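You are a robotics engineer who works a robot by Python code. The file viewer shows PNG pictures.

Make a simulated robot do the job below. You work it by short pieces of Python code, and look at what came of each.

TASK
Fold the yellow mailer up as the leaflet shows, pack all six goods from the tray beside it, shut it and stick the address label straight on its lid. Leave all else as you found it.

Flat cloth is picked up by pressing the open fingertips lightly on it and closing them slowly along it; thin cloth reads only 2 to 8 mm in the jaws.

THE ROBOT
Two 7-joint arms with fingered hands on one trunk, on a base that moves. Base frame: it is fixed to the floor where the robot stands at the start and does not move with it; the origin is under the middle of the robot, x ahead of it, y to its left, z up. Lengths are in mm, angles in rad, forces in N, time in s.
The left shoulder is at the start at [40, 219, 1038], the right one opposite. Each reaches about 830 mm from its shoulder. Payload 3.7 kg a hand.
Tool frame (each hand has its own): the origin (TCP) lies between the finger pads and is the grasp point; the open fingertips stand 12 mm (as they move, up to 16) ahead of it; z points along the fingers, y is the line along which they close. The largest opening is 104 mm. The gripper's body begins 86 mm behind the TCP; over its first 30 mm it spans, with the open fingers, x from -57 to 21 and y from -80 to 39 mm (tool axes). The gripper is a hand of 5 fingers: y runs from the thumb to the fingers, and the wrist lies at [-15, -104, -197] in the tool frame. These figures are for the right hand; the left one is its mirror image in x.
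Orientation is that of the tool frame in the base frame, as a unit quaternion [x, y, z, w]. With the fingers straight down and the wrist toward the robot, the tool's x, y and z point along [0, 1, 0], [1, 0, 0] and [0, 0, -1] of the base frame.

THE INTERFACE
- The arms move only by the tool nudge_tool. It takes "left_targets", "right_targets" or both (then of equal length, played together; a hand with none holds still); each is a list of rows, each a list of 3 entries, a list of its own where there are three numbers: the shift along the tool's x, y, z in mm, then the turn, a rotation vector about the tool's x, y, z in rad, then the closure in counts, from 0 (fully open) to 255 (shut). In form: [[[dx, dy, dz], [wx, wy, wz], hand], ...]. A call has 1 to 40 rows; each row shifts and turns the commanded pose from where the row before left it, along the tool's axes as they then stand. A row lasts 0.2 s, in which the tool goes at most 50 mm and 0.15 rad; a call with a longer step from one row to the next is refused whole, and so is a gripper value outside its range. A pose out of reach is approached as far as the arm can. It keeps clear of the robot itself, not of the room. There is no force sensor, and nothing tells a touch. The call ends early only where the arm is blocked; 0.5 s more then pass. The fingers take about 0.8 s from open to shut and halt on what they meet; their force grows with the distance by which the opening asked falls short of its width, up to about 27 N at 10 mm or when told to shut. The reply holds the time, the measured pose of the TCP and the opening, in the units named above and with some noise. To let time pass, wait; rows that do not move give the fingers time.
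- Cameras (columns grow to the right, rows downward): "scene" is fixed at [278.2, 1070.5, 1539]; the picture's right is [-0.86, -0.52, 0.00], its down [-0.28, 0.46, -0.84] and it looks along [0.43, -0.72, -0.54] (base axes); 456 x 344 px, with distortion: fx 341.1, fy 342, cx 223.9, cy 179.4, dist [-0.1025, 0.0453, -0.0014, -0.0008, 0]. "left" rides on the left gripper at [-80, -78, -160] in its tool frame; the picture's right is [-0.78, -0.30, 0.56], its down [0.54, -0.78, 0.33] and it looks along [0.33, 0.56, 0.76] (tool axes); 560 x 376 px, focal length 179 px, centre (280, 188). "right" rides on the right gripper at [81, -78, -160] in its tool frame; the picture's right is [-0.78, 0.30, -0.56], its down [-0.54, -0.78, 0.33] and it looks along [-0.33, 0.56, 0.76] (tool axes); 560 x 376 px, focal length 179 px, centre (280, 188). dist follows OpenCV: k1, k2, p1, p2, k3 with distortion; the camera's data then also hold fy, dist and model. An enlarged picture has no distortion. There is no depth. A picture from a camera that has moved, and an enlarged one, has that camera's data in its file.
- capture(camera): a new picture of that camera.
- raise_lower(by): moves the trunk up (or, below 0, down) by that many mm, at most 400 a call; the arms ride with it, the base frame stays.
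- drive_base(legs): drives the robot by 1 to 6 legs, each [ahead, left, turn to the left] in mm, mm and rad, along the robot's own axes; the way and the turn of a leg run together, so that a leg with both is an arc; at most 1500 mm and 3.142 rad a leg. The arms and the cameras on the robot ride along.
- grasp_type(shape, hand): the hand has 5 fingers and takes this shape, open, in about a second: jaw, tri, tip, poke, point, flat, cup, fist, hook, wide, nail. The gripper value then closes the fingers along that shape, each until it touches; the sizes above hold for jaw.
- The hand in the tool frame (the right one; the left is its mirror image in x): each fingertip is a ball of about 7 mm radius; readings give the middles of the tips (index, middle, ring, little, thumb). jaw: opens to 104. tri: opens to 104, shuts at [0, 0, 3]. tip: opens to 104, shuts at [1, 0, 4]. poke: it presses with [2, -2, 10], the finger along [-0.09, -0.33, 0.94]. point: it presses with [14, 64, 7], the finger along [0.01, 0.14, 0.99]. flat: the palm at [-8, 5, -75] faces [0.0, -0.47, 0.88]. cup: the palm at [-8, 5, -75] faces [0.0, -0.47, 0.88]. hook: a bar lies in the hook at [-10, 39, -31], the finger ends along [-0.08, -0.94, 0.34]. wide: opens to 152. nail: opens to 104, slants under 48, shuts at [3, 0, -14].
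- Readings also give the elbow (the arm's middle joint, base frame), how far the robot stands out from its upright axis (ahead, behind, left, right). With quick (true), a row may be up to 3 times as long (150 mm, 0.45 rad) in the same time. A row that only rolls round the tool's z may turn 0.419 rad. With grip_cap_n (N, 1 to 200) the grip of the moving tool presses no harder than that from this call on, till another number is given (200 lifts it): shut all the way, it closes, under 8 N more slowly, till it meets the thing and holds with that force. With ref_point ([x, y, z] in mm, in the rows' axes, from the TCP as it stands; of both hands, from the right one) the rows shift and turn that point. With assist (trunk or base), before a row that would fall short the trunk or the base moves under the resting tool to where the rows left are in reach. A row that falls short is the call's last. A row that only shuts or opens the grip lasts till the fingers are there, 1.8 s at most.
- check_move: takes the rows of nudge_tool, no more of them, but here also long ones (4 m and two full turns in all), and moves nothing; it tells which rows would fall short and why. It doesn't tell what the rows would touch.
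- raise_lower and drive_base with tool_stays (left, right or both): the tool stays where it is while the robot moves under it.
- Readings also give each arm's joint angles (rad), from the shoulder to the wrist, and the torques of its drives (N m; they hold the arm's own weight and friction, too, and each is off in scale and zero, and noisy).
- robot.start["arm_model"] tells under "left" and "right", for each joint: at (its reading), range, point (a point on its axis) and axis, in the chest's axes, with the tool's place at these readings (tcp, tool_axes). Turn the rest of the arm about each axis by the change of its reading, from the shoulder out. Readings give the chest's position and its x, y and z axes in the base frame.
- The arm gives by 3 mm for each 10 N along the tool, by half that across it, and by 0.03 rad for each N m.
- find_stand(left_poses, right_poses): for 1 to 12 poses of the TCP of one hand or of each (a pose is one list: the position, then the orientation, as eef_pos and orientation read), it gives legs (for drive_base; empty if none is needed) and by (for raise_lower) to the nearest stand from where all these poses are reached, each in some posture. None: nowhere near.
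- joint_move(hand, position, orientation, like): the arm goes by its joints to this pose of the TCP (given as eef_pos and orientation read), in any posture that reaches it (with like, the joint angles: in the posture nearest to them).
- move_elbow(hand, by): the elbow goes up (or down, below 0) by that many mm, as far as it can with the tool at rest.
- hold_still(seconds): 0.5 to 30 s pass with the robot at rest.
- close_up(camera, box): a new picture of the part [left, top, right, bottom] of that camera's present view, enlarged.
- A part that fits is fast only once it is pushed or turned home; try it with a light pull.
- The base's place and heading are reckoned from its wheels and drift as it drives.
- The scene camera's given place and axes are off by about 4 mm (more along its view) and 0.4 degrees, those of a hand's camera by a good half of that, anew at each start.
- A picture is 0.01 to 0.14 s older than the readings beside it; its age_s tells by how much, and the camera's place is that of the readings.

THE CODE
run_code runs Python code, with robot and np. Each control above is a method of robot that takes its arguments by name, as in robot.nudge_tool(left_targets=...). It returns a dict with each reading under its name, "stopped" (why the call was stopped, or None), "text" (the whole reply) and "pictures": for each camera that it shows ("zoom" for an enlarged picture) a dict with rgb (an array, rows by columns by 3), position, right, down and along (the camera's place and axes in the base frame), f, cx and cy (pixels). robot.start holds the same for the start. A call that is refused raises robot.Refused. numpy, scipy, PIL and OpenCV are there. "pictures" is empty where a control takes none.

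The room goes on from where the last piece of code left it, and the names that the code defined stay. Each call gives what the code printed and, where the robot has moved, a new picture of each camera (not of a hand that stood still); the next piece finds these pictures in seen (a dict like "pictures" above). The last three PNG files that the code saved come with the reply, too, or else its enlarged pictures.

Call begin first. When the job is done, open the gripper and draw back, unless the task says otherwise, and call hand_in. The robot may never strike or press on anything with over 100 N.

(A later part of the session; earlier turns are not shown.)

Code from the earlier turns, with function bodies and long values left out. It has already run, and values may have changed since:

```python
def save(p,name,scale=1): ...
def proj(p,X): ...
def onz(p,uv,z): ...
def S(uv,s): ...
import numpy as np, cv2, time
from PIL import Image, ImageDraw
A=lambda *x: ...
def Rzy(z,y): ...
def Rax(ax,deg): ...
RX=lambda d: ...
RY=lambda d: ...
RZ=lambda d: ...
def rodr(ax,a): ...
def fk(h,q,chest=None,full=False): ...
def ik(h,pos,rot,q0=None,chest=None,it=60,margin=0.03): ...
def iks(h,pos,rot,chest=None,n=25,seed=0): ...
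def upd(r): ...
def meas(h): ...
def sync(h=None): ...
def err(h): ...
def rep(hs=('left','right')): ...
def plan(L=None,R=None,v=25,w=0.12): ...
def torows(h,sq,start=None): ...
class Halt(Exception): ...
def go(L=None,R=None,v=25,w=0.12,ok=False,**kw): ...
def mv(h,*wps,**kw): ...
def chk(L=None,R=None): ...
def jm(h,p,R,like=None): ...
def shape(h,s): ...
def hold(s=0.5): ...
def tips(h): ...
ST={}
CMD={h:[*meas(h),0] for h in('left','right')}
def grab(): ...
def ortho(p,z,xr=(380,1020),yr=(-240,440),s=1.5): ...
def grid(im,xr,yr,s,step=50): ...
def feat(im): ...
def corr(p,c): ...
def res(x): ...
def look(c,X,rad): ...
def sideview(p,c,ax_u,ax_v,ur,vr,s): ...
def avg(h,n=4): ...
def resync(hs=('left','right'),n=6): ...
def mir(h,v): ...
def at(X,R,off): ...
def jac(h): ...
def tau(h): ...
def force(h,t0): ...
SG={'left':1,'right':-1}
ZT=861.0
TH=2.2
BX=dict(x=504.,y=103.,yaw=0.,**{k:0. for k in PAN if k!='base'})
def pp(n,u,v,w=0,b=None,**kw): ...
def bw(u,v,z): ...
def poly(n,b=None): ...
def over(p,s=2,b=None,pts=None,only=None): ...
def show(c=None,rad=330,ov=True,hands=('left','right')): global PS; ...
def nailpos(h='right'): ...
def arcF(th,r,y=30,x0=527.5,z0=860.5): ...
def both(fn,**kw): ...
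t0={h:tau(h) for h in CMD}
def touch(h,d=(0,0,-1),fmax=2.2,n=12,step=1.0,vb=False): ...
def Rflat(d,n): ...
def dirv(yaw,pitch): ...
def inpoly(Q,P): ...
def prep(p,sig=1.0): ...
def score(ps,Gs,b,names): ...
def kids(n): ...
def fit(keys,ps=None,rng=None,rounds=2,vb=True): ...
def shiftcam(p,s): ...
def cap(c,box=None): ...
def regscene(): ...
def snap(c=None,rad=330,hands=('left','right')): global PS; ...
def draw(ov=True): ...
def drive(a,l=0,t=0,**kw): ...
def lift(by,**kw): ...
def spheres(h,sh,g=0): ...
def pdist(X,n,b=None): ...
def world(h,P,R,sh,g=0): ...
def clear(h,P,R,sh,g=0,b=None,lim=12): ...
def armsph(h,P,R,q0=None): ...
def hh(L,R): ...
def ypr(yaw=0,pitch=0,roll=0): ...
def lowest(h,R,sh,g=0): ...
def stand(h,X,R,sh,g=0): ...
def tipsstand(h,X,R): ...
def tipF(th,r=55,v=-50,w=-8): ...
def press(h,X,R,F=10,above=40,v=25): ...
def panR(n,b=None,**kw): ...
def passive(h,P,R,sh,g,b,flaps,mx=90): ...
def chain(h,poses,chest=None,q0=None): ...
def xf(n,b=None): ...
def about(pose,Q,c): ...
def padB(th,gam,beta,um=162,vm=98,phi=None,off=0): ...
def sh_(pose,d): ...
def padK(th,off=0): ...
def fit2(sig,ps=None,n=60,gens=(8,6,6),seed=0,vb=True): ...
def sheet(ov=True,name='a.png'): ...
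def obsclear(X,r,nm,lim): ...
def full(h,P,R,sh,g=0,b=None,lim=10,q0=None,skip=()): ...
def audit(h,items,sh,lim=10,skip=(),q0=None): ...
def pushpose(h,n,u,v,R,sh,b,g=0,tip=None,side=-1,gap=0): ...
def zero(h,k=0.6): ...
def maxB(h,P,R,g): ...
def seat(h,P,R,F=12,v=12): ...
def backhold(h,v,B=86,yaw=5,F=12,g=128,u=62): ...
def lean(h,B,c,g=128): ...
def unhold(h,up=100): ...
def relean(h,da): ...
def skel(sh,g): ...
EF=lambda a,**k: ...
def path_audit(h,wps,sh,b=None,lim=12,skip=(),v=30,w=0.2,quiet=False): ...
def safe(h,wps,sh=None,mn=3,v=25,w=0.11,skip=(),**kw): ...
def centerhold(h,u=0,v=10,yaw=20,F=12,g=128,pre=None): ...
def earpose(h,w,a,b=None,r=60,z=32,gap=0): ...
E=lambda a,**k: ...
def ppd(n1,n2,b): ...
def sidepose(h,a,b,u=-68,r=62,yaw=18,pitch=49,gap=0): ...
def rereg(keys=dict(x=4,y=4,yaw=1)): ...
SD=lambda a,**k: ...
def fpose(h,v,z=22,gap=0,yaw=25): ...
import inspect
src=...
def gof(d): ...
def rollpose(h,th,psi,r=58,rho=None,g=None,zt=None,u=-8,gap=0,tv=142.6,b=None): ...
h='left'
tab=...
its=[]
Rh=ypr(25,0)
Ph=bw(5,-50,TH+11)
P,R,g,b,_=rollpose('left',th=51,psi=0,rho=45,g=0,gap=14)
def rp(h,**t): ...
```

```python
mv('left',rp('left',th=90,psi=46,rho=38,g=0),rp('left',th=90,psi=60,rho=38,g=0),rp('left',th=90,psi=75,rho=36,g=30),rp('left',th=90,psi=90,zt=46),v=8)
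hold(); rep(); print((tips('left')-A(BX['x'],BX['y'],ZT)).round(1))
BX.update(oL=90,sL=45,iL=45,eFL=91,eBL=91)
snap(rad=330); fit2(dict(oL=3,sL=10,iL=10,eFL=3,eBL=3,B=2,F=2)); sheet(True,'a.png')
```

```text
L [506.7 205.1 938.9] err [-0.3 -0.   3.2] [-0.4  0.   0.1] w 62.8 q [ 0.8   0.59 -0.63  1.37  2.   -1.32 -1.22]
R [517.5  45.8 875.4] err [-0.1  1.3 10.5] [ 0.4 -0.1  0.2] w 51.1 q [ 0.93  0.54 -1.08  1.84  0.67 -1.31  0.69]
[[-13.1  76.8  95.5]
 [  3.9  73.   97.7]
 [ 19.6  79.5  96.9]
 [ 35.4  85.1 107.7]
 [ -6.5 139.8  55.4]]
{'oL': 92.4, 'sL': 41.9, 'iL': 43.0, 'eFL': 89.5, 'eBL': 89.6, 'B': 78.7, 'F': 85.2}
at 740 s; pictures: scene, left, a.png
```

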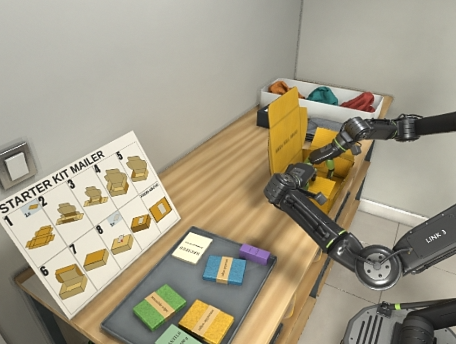

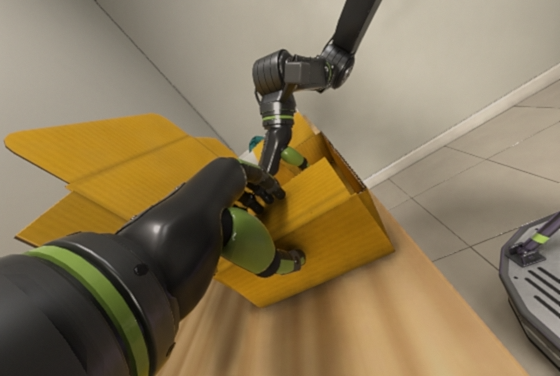

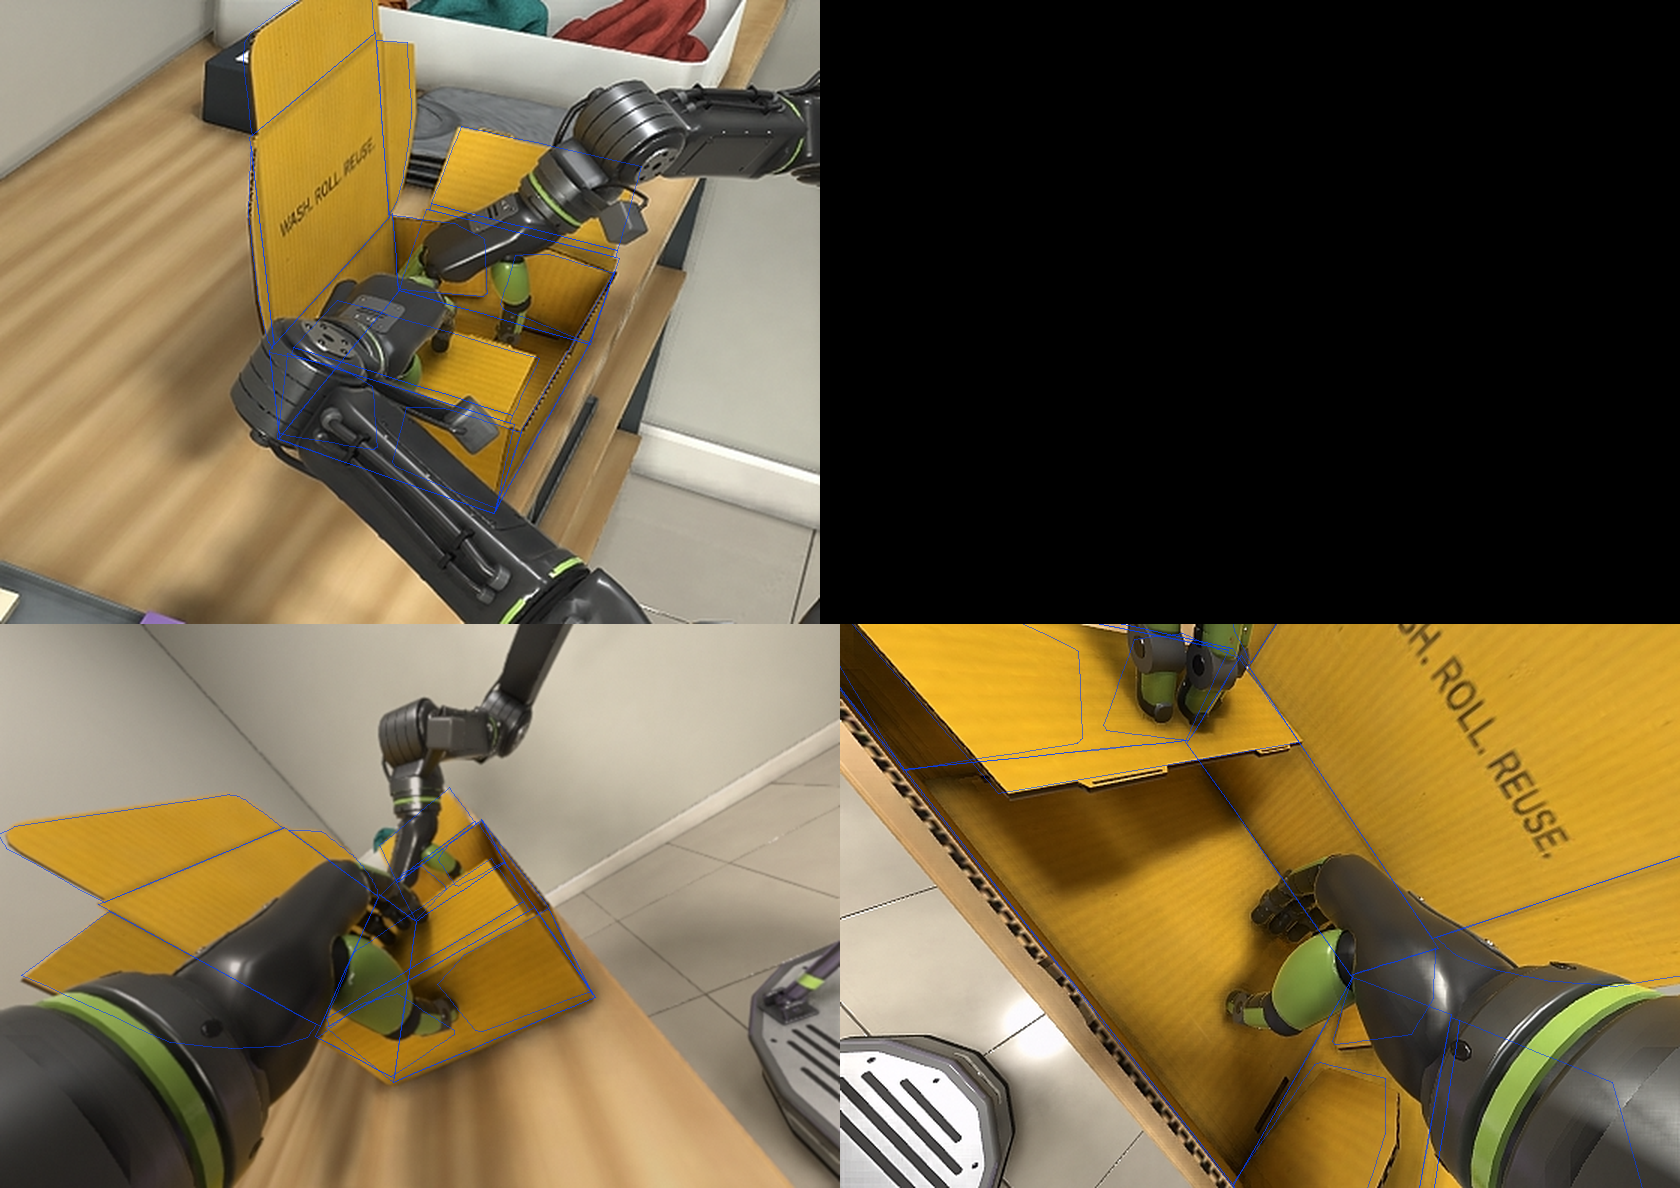

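```python
print(ST['left_fingertips'],CMD['left'][2])
for t in [dict(th=90,psi=103,zt=42),dict(th=90,psi=115,zt=38),dict(th=90,psi=128,zt=34),dict(th=90,psi=140,zt=31)]:
    mv('left',rp('left',**t),v=14); print(t,round(CMD['left'][2]),ST['left_width'],A(ST['left_fingertips'])[[0,1,4]].tolist(),err('left')[0].round(1))
hold(); rep(); print((tips('left')-A(BX['x'],BX['y'],ZT)).round(1))
BX.update(oL=90,sL=70,iL=70,B=81)
snap(rad=330); fit2(dict(oL=3,sL=10,iL=10,B=2,F=2)); sheet(True,'a.png')
```

```text
[[-6.0, 37.9, 4.0], [11.0, 42.1, 4.1], [26.7, 36.1, 1.1], [42.4, 37.2, -11.1], [-0.2, -36.8, 2.7]] 80.60084137561527
{'th': 90, 'psi': 103, 'zt': 42} 91 66.6 [[-6.2, 39.7, 3.2], [10.7, 41.5, 3.9], [0.1, -40.0, 3.0]] [0.5 0.6 3.4]
{'th': 90, 'psi': 115, 'zt': 38} 104 58.9 [[-5.7, 37.9, 5.0], [10.2, 38.9, 3.6], [0.3, -35.1, 3.1]] [-0.2 -1.3  2.6]
{'th': 90, 'psi': 128, 'zt': 34} 123 51.9 [[-6.3, 33.6, 4.0], [10.6, 36.2, 4.2], [-0.1, -30.4, 2.7]] [-0.6 -1.2  2.5]
{'th': 90, 'psi': 140, 'zt': 31} 144 44.3 [[-5.8, 29.9, 4.2], [10.8, 31.3, 4.1], [0.0, -26.1, 1.4]] [ 0.3 -0.5  3.4]
L [507.5 208.9 908.1] err [ 0.4 -0.6  3.3] [ 0.1 -0.1  0.1] w 43.5 q [ 0.95  0.61 -0.84  1.45  1.73 -1.33 -1.01]
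R [519.9  46.  874.4] err [2.3 1.5 9.5] [ 0.4 -0.1  0.2] w 51.7 q [ 0.94  0.54 -1.08  1.84  0.67 -1.31  0.69]
[[-12.6  85.1  49.3]
 [  4.9  83.4  49.4]
 [ 22.2  84.4  53.7]
 [ 37.1  88.7  63.8]
 [ -5.1 139.8  39.5]]
{'oL': 90.1, 'sL': 70.8, 'iL': 58.9, 'B': 82.3, 'F': 84.9}
at 743 s; pictures: scene, left, a.png
```

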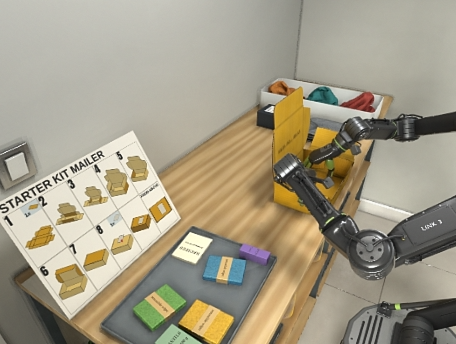

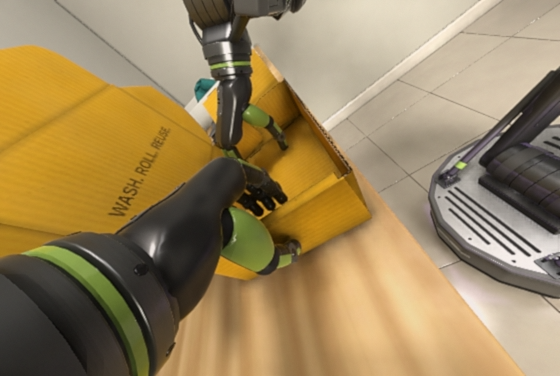

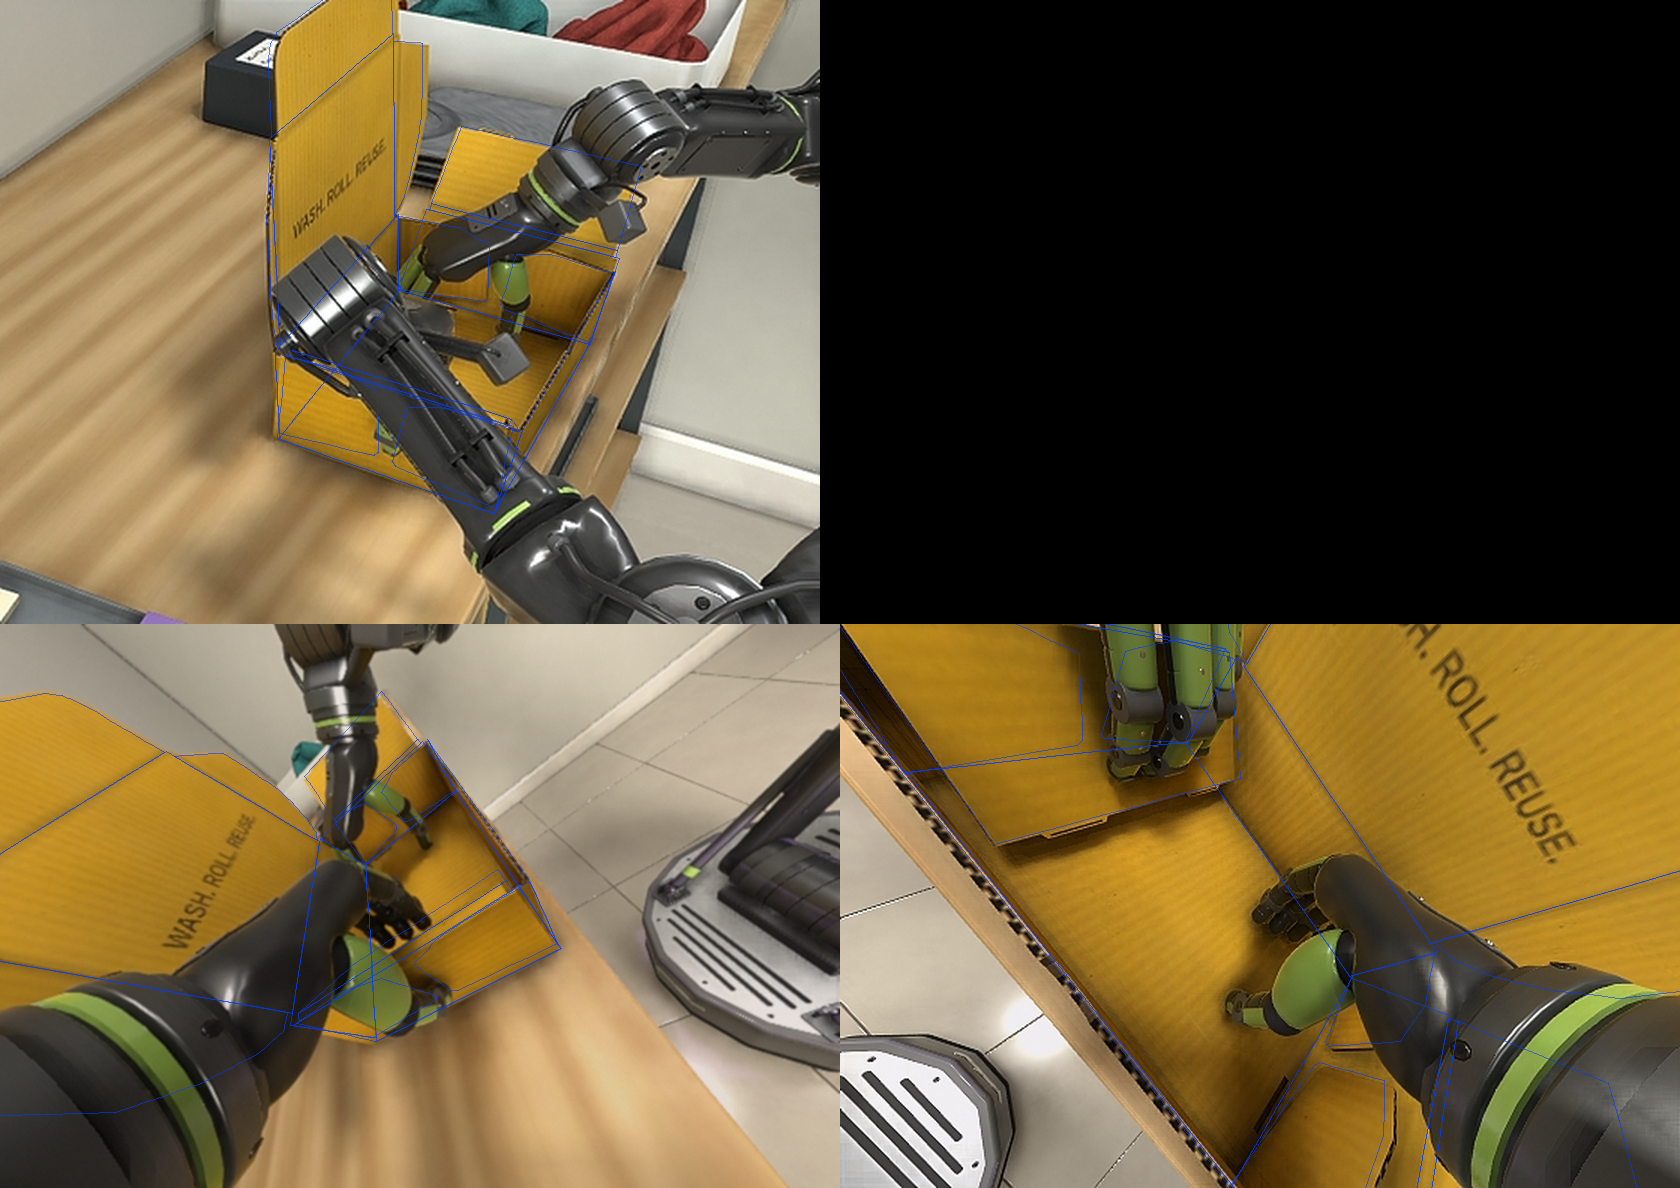

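```python
def rp2(h,dz=-4,dv=0,**t):
    P,R,g=rp(h,**t); return (P+A(0,SG[h]*dv,dz),R,g)
for t in [dict(th=90,psi=150,zt=28),dict(th=90,psi=160,zt=26),dict(th=90,psi=168,zt=24.5)]:
    mv('left',rp2('left',**t),v=14); print(t,round(CMD['left'][2]),ST['left_width'],A(ST['left_fingertips'])[[0,1,4]].tolist(),err('left')[0].round(1))
hold(); rep(); print((tips('left')-A(BX['x'],BX['y'],ZT)).round(1))
BX.update(oL=90,sL=83,iL=83,B=83)
snap(rad=330); fit2(dict(oL=2,sL=8,iL=8,B=2,F=2)); sheet(True,'a.png')
p=look('right',bw(0,120,15),75); save(p,'b.png',2)
```

```text
{'th': 90, 'psi': 150, 'zt': 28} 163 40.9 [[-6.2, 28.3, 2.7], [10.5, 29.0, 2.8], [-0.1, -23.5, 1.6]] [-0.1 -0.7  2.6]
{'th': 90, 'psi': 160, 'zt': 26} 185 30.0 [[-6.2, 21.6, 3.7], [11.0, 22.6, 4.0], [-0.5, -16.8, 1.2]] [0.5 2.8 3.9]
{'th': 90, 'psi': 168, 'zt': 24.5} 203 25.9 [[-5.7, 18.1, 2.7], [10.3, 18.9, 2.1], [-0.9, -11.4, 0.6]] [1.5 2.7 3.4]
L [508.5 221.1 891.2] err [1.3 1.2 3.3] [-0.  -0.1  0.2] w 23.1 q [ 1.    0.59 -0.92  1.45  1.61 -1.38 -0.94]
R [519.5  46.3 874. ] err [1.9 1.8 9.1] [ 0.4 -0.2  0.1] w 52.1 q [ 0.93  0.54 -1.08  1.84  0.67 -1.31  0.69]
[[-10.8 108.5  28.1]
 [  5.8 107.3  27.7]
 [ 22.  106.   32.2]
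 [ 36.6 108.2  42.7]
 [ -4.1 139.6  26.8]]
{'oL': 90.0, 'sL': 83.7, 'iL': 79.2, 'B': 83.3, 'F': 86.9}
at 746 s; pictures: scene, left, a.png, b.png
```

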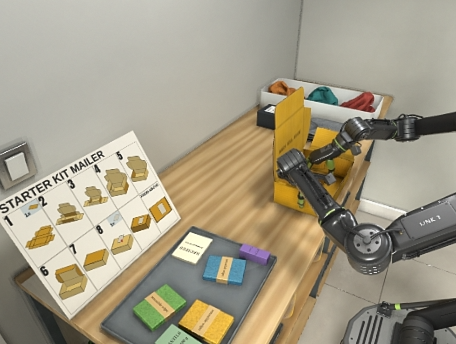

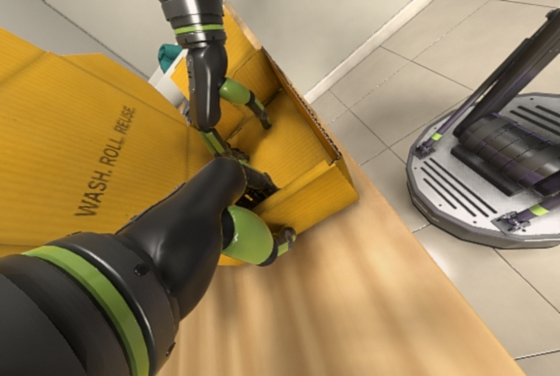

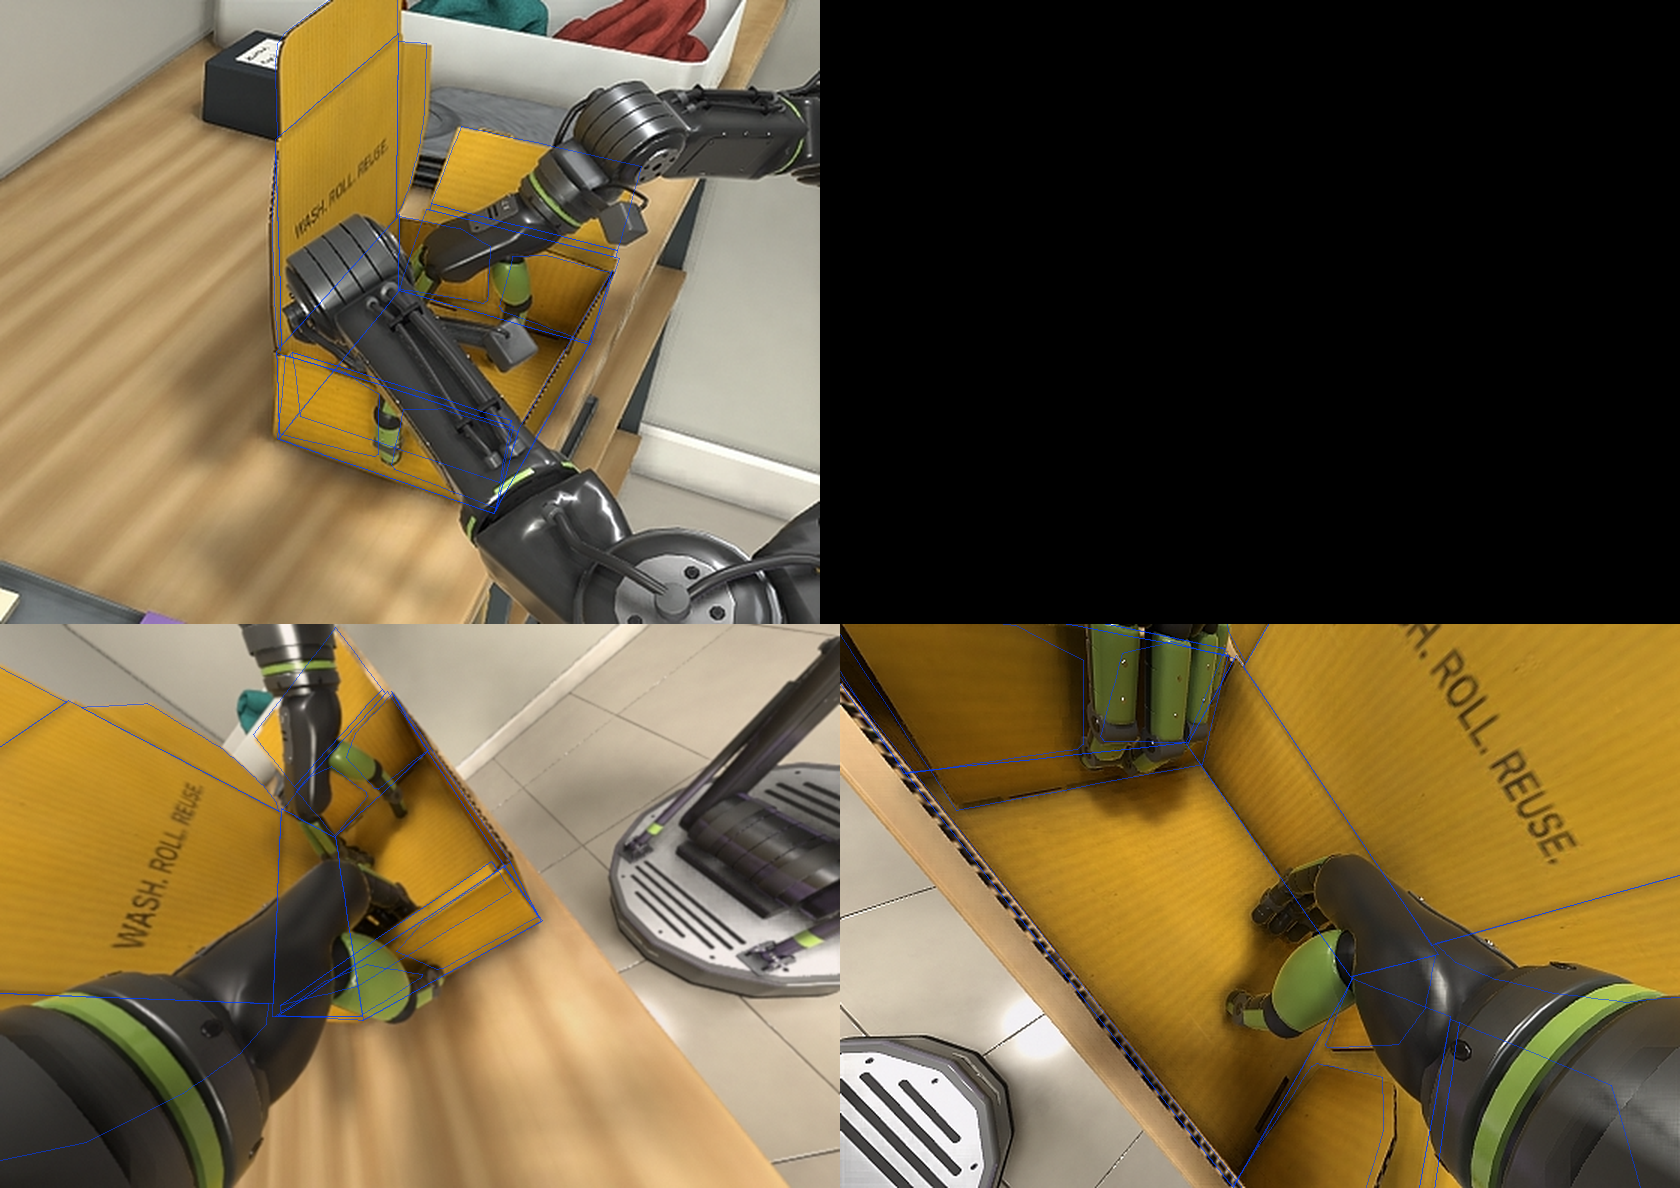

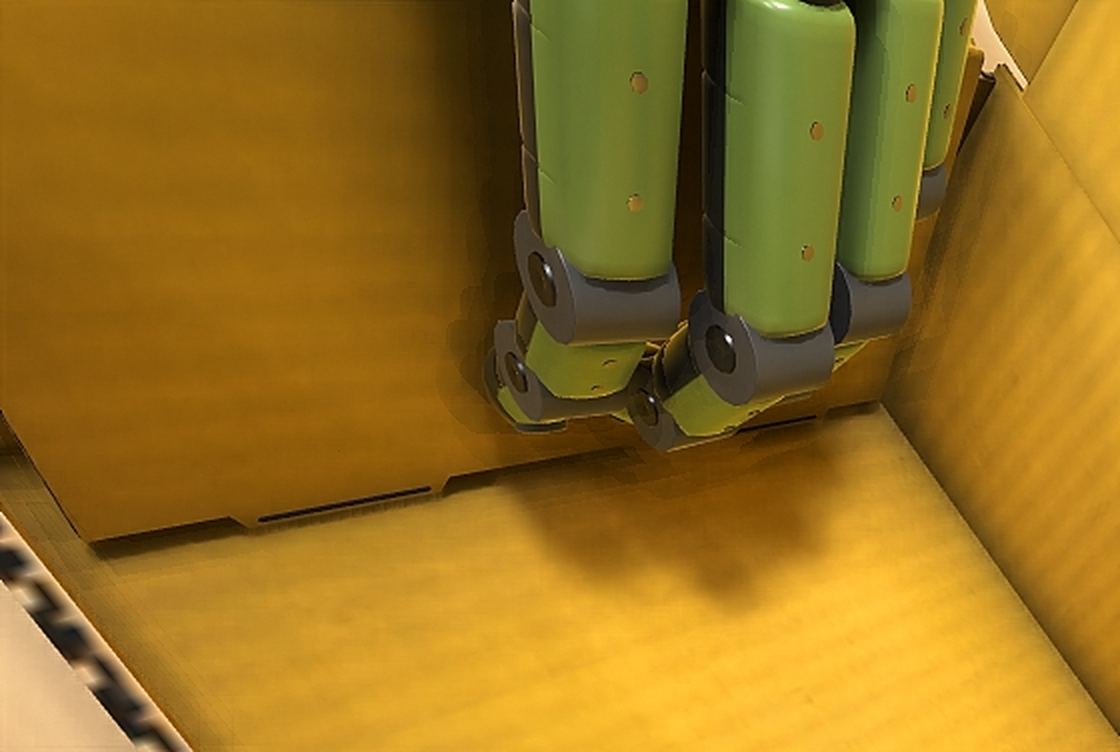

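```python
R=ypr(-90,0)
mv('left',(bw(-6,128,25),R,218),v=14); print(ST['left_width'],A(ST['left_fingertips'])[[0,1,4]].tolist(),err('left')[0].round(1))
mv('left',(bw(-6,130.5,25),R,232),v=14); hold(); print(ST['left_width'],A(ST['left_fingertips'])[[0,1,4]].tolist(),err('left')[0].round(1))
p=look('right',bw(0,120,15),75); save(p,'a.png',2)
mv('left',(bw(-6,131,25),R,255),v=14); hold(); print(ST['left_width'],A(ST['left_fingertips'])[[0,1,4]].tolist(),err('left')[0].round(1))
rep(); print((tips('left')-A(BX['x'],BX['y'],ZT)).round(1))
p=look('right',bw(0,120,15),75); save(p,'b.png',2)
p=look('left',bw(-30,130,60),80); save(p,'c.png',2)
```

```text
20.1 [[-6.9, 14.9, 2.6], [10.9, 15.4, 1.6], [-1.2, -8.8, 0.7]] [-1.4  1.4  4.6]
16.4 [[-7.2, 15.2, 2.6], [11.5, 14.2, 1.8], [-0.5, -9.4, 1.1]] [-0.7 -0.5  4.6]
15.8 [[-7.3, 15.1, 3.2], [11.5, 14.2, 1.8], [-1.8, -8.0, 0.1]] [-0.6 -0.9  4.5]
L [508.7 224.7 890.5] err [-0.6 -0.9  4.5] [-0.2  0.  -0.1] w 15.8 q [ 1.01  0.59 -0.93  1.45  1.59 -1.39 -0.94]
R [519.7  46.1 874.2] err [2.1 1.6 9.3] [ 0.4 -0.2  0.2] w 51.6 q [ 0.93  0.54 -1.08  1.84  0.66 -1.3   0.69]
[[-12.2 115.2  26.4]
 [  6.6 115.8  27.8]
 [ 22.2 114.8  31.3]
 [ 37.2 116.2  42.2]
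 [ -6.3 138.2  29.4]]
at 749 s; pictures: scene, left, a.png, b.png, c.png
```

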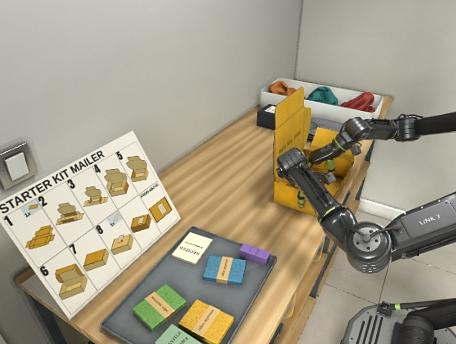

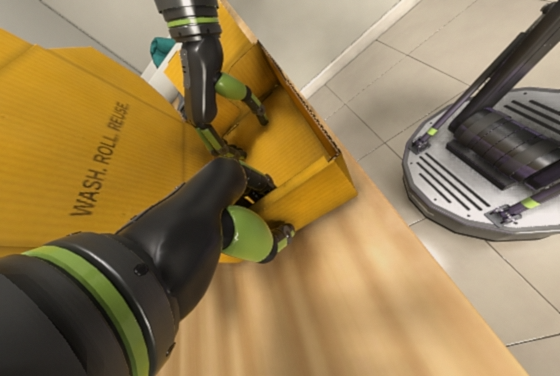

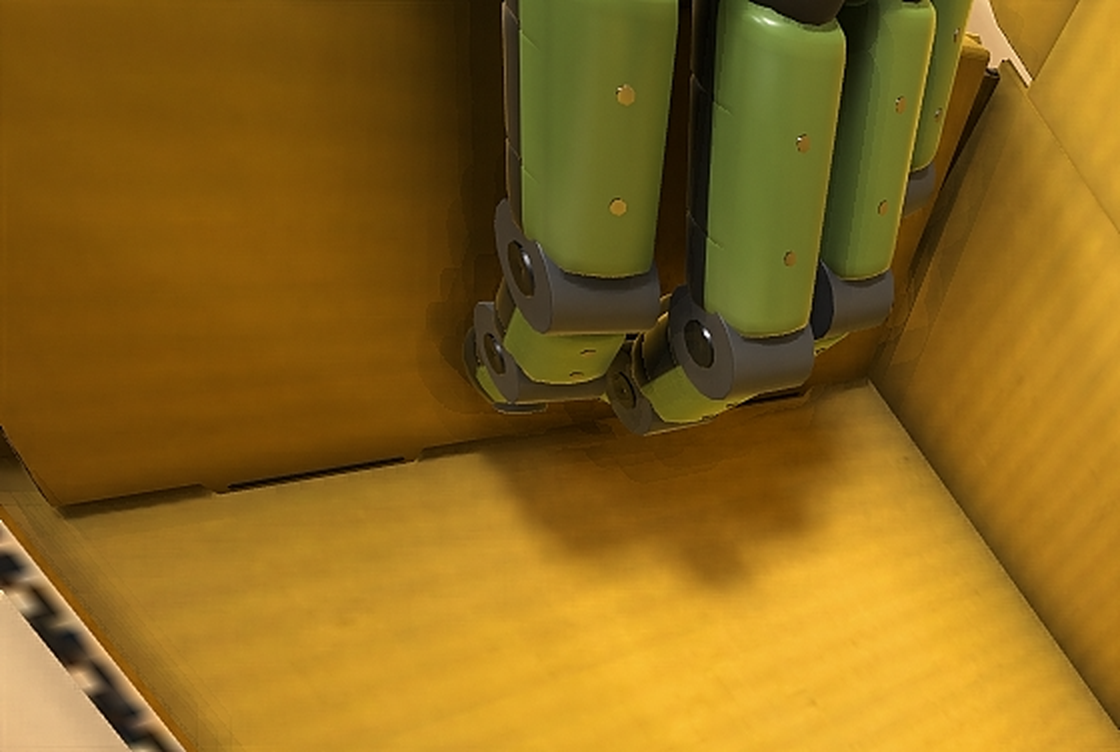

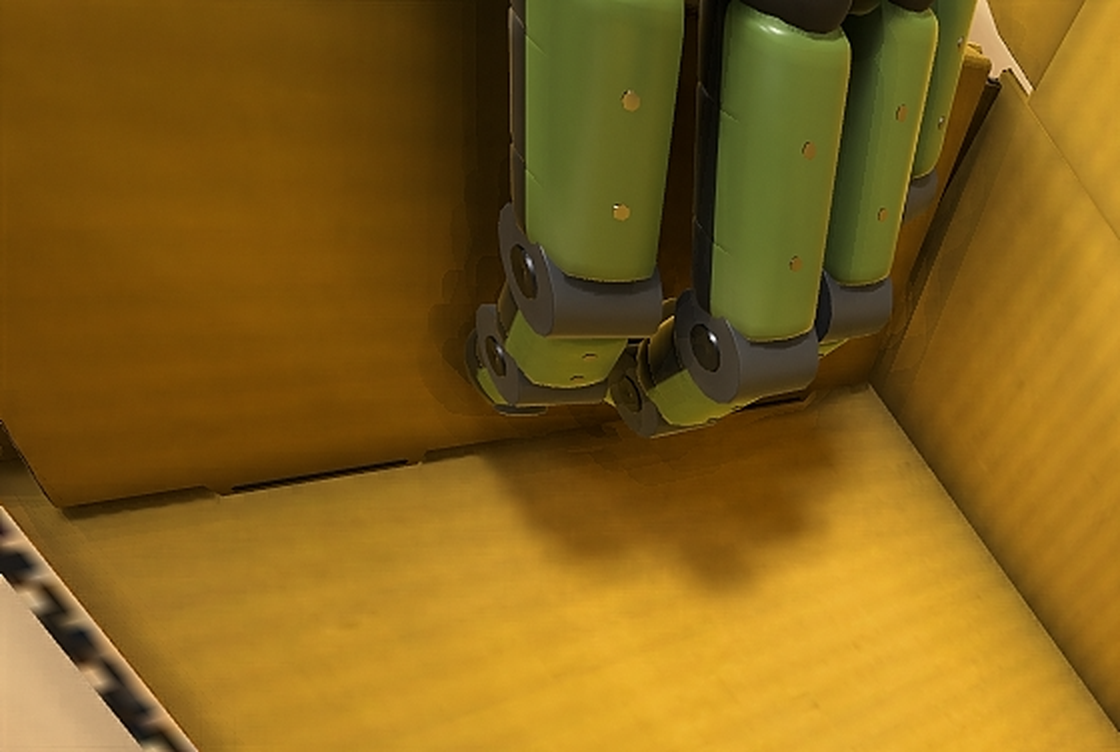

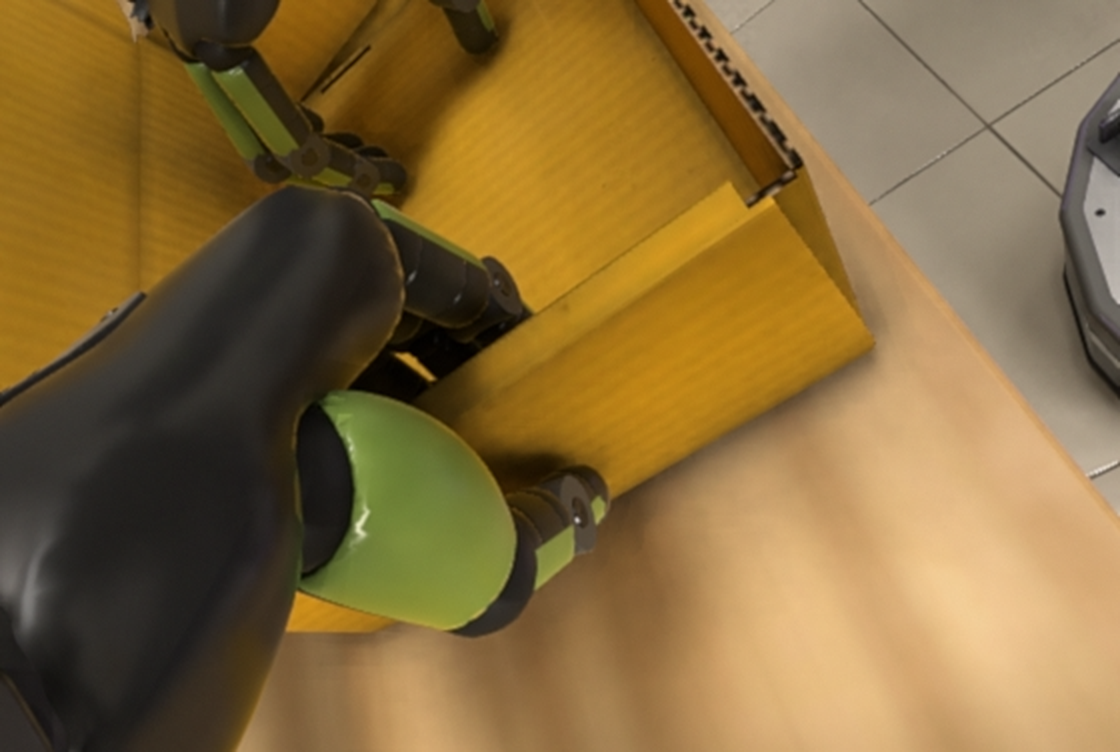

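```python
def tobox(X): return RZ(-BX['yaw']).apply(A(X)-A(BX['x'],BX['y'],ZT))
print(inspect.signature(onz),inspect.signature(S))
p=look('right',bw(0,120,15),75)
for uv in [(218,495),(420,463),(805,401)]:
    print(tobox(onz(p,S(uv,2),ZT+TH)).round(1))
t0['left']=tau('left')
mv('left',(bw(-6,131,29),),v=2); hold(); print(ST['left_width'],A(ST['left_fingertips'])[[0,1,4]].tolist(),err('left')[0].round(1),force('left',t0['left']).round(1))
p=look('right',bw(0,120,15),75); save(p,'a.png',2)
mv('left',(bw(-6,132,32),),v=2); hold(); print(ST['left_width'],A(ST['left_fingertips'])[[0,1,4]].tolist(),err('left')[0].round(1),force('left',t0['left']).round(1))
p=look('right',bw(0,120,15),75); save(p,'b.png',2)
```

```text
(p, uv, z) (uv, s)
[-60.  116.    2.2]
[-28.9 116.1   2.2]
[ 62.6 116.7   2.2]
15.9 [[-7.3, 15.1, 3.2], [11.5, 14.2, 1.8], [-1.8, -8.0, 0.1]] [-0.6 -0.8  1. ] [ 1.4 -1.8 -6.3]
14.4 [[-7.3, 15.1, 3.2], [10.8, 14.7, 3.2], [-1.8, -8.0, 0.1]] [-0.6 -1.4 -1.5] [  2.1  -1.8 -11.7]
at 752 s; pictures: scene, a.png, b.png
```

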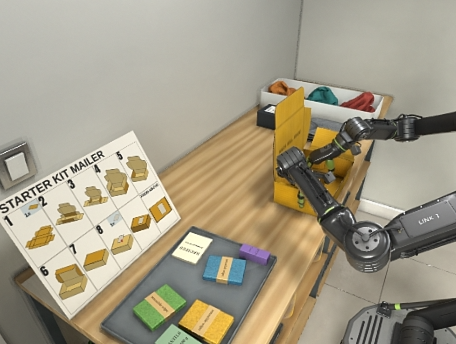

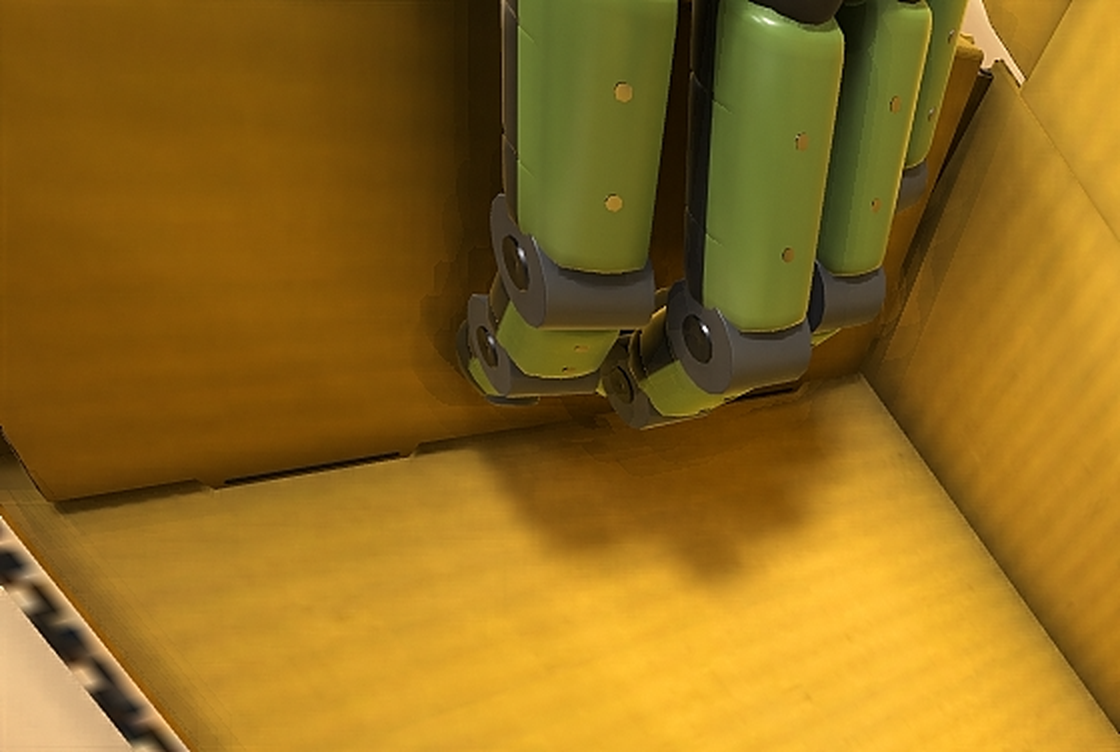

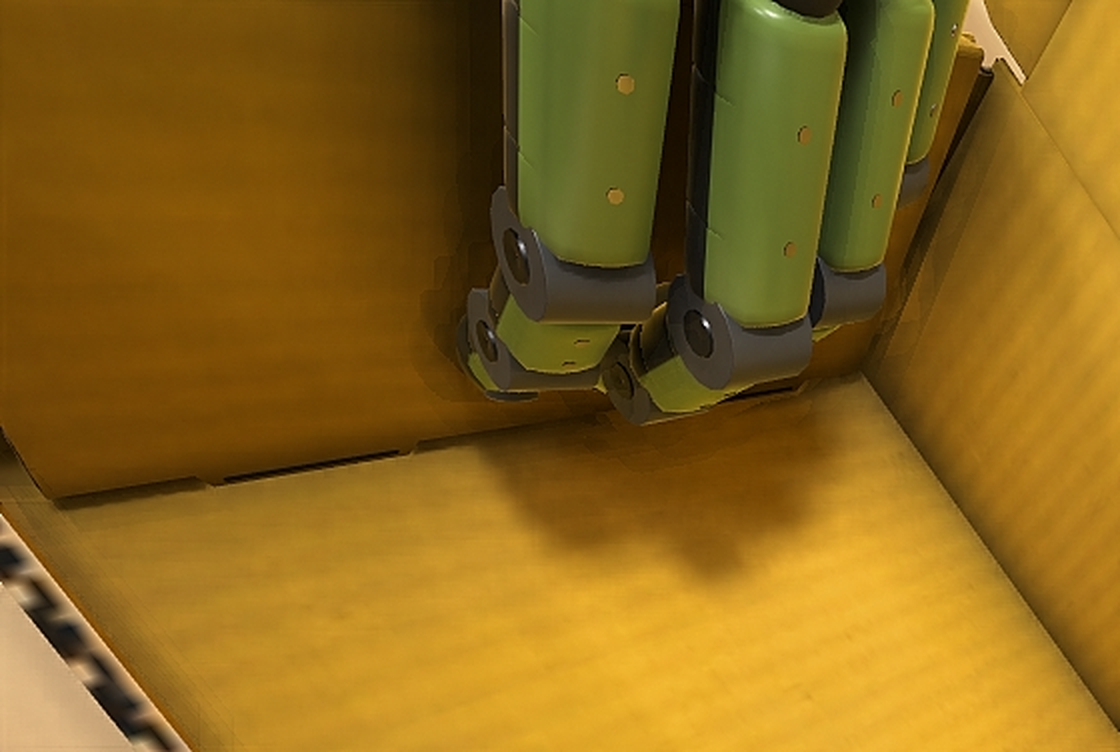

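```python
def tabv(name=None,h='right',s=1):
    p=look(h,bw(0,s*120,15),75)
    if name:
        I=Image.fromarray(p['rgb']).resize((1120,752),Image.LANCZOS); d=ImageDraw.Draw(I,'RGBA')
        for v in(116,121,126):
            for u0,u1 in((-75,-66),(-24,-15)):
                uv=(proj(p,np.array([bw(u0,s*v,TH),bw(u1,s*v,TH)]))+.5)*2-.5; d.line([tuple(x) for x in uv],fill=(0,60,255,200) if v<126 else (255,0,0,220),width=1)
        I.save(name)
    return p
def stt(h): print(ST[h+'_width'],A(ST[h+'_fingertips'])[[0,1,4]].tolist(),err(h)[0].round(1),err(h)[1].round(1),force(h,t0[h]).round(1))
mv('left',(bw(-6,131,29),),v=2,grip_cap_n=200); hold(); stt('left')
c=bw(-6,128,27); ax=RZ(BX['yaw']).apply([1,0,0])
P0=(CMD['left'][0],CMD['left'][1])
print(about(P0,Rax(ax,-8),c)[1].as_matrix().round(2), ypr(-90,8).as_matrix().round(2))
mv('left',about(P0,Rax(ax,-8),c),w=0.04); hold(); stt('left'); tabv('a.png')
```

```text
14.3 [[-7.3, 15.1, 3.2], [10.8, 14.7, 3.2], [-1.8, -8.0, 0.1]] [-0.2 -0.8  1.1] [-0.   0.  -0.1] [-0.7  1.9 -6.3]
[[ 1.   -0.01 -0.  ]
 [-0.01 -0.99 -0.14]
 [-0.    0.14 -0.99]] [[ 1.   -0.01 -0.  ]
 [-0.01 -0.99 -0.14]
 [ 0.    0.14 -0.99]]
13.0 [[-6.0, 14.2, 4.0], [10.8, 14.7, 3.2], [-1.4, -7.7, 1.3]] [ 0.8 -0.7  0.2] [ 0.4  0.3 -0.2] [-0.8 -0.9 -6.4]
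at 755 s; pictures: scene, left, a.png
```

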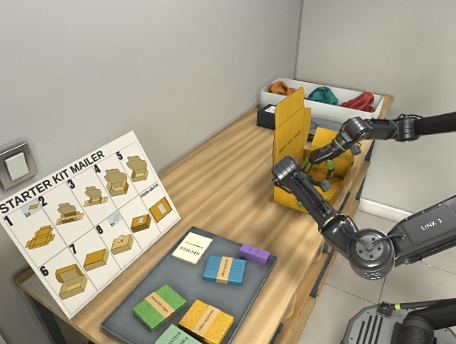

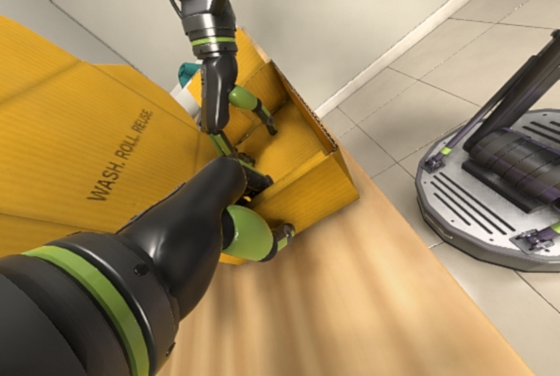

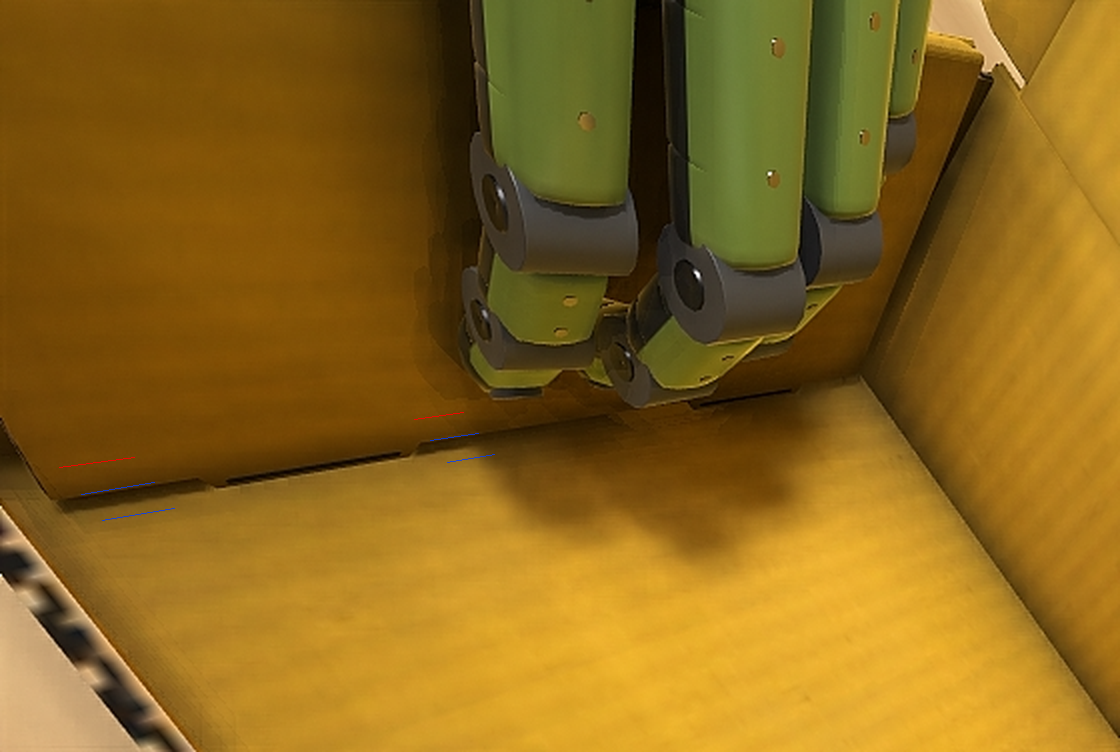

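```python
t0['left']=tau('left'); t0['right']=tau('right')
for k in range(3):
    mv('left',(CMD['left'][0]+A(0,2,0),),v=2); hold(); stt('left'); print('  R',force('right',t0['right']).round(1))
    if k in(0,2): tabv('ab'[k//2]+'.png')
    if abs(force('left',t0['left'])[1])>16: break
```

```text
13.1 [[-6.0, 14.2, 4.0], [10.8, 14.7, 3.2], [-1.4, -8.0, 0.8]] [ 0.7 -2.4  0.3] [ 0.3  0.4 -0.3] [ 1.4 -3.1 -1. ]
  R [-1.4 -1.9  0. ]
13.6 [[-4.8, 14.1, 4.1], [10.8, 14.7, 3.2], [0.3, -8.0, 1.6]] [-0.2 -4.3  2. ] [-0.   0.4 -0.5] [ 0.8 -5.3 -1.5]
  R [-2.6 -1.5  0.7]
13.7 [[-3.4, 13.7, 4.5], [10.8, 14.7, 3.2], [0.3, -8.0, 1.6]] [ 0.7 -4.4  0.6] [-0.   0.1 -0.5] [ 2.6 -7.  -2. ]
  R [ 0.2 -0.2 -0.2]
at 758 s; pictures: scene, a.png, b.png
```

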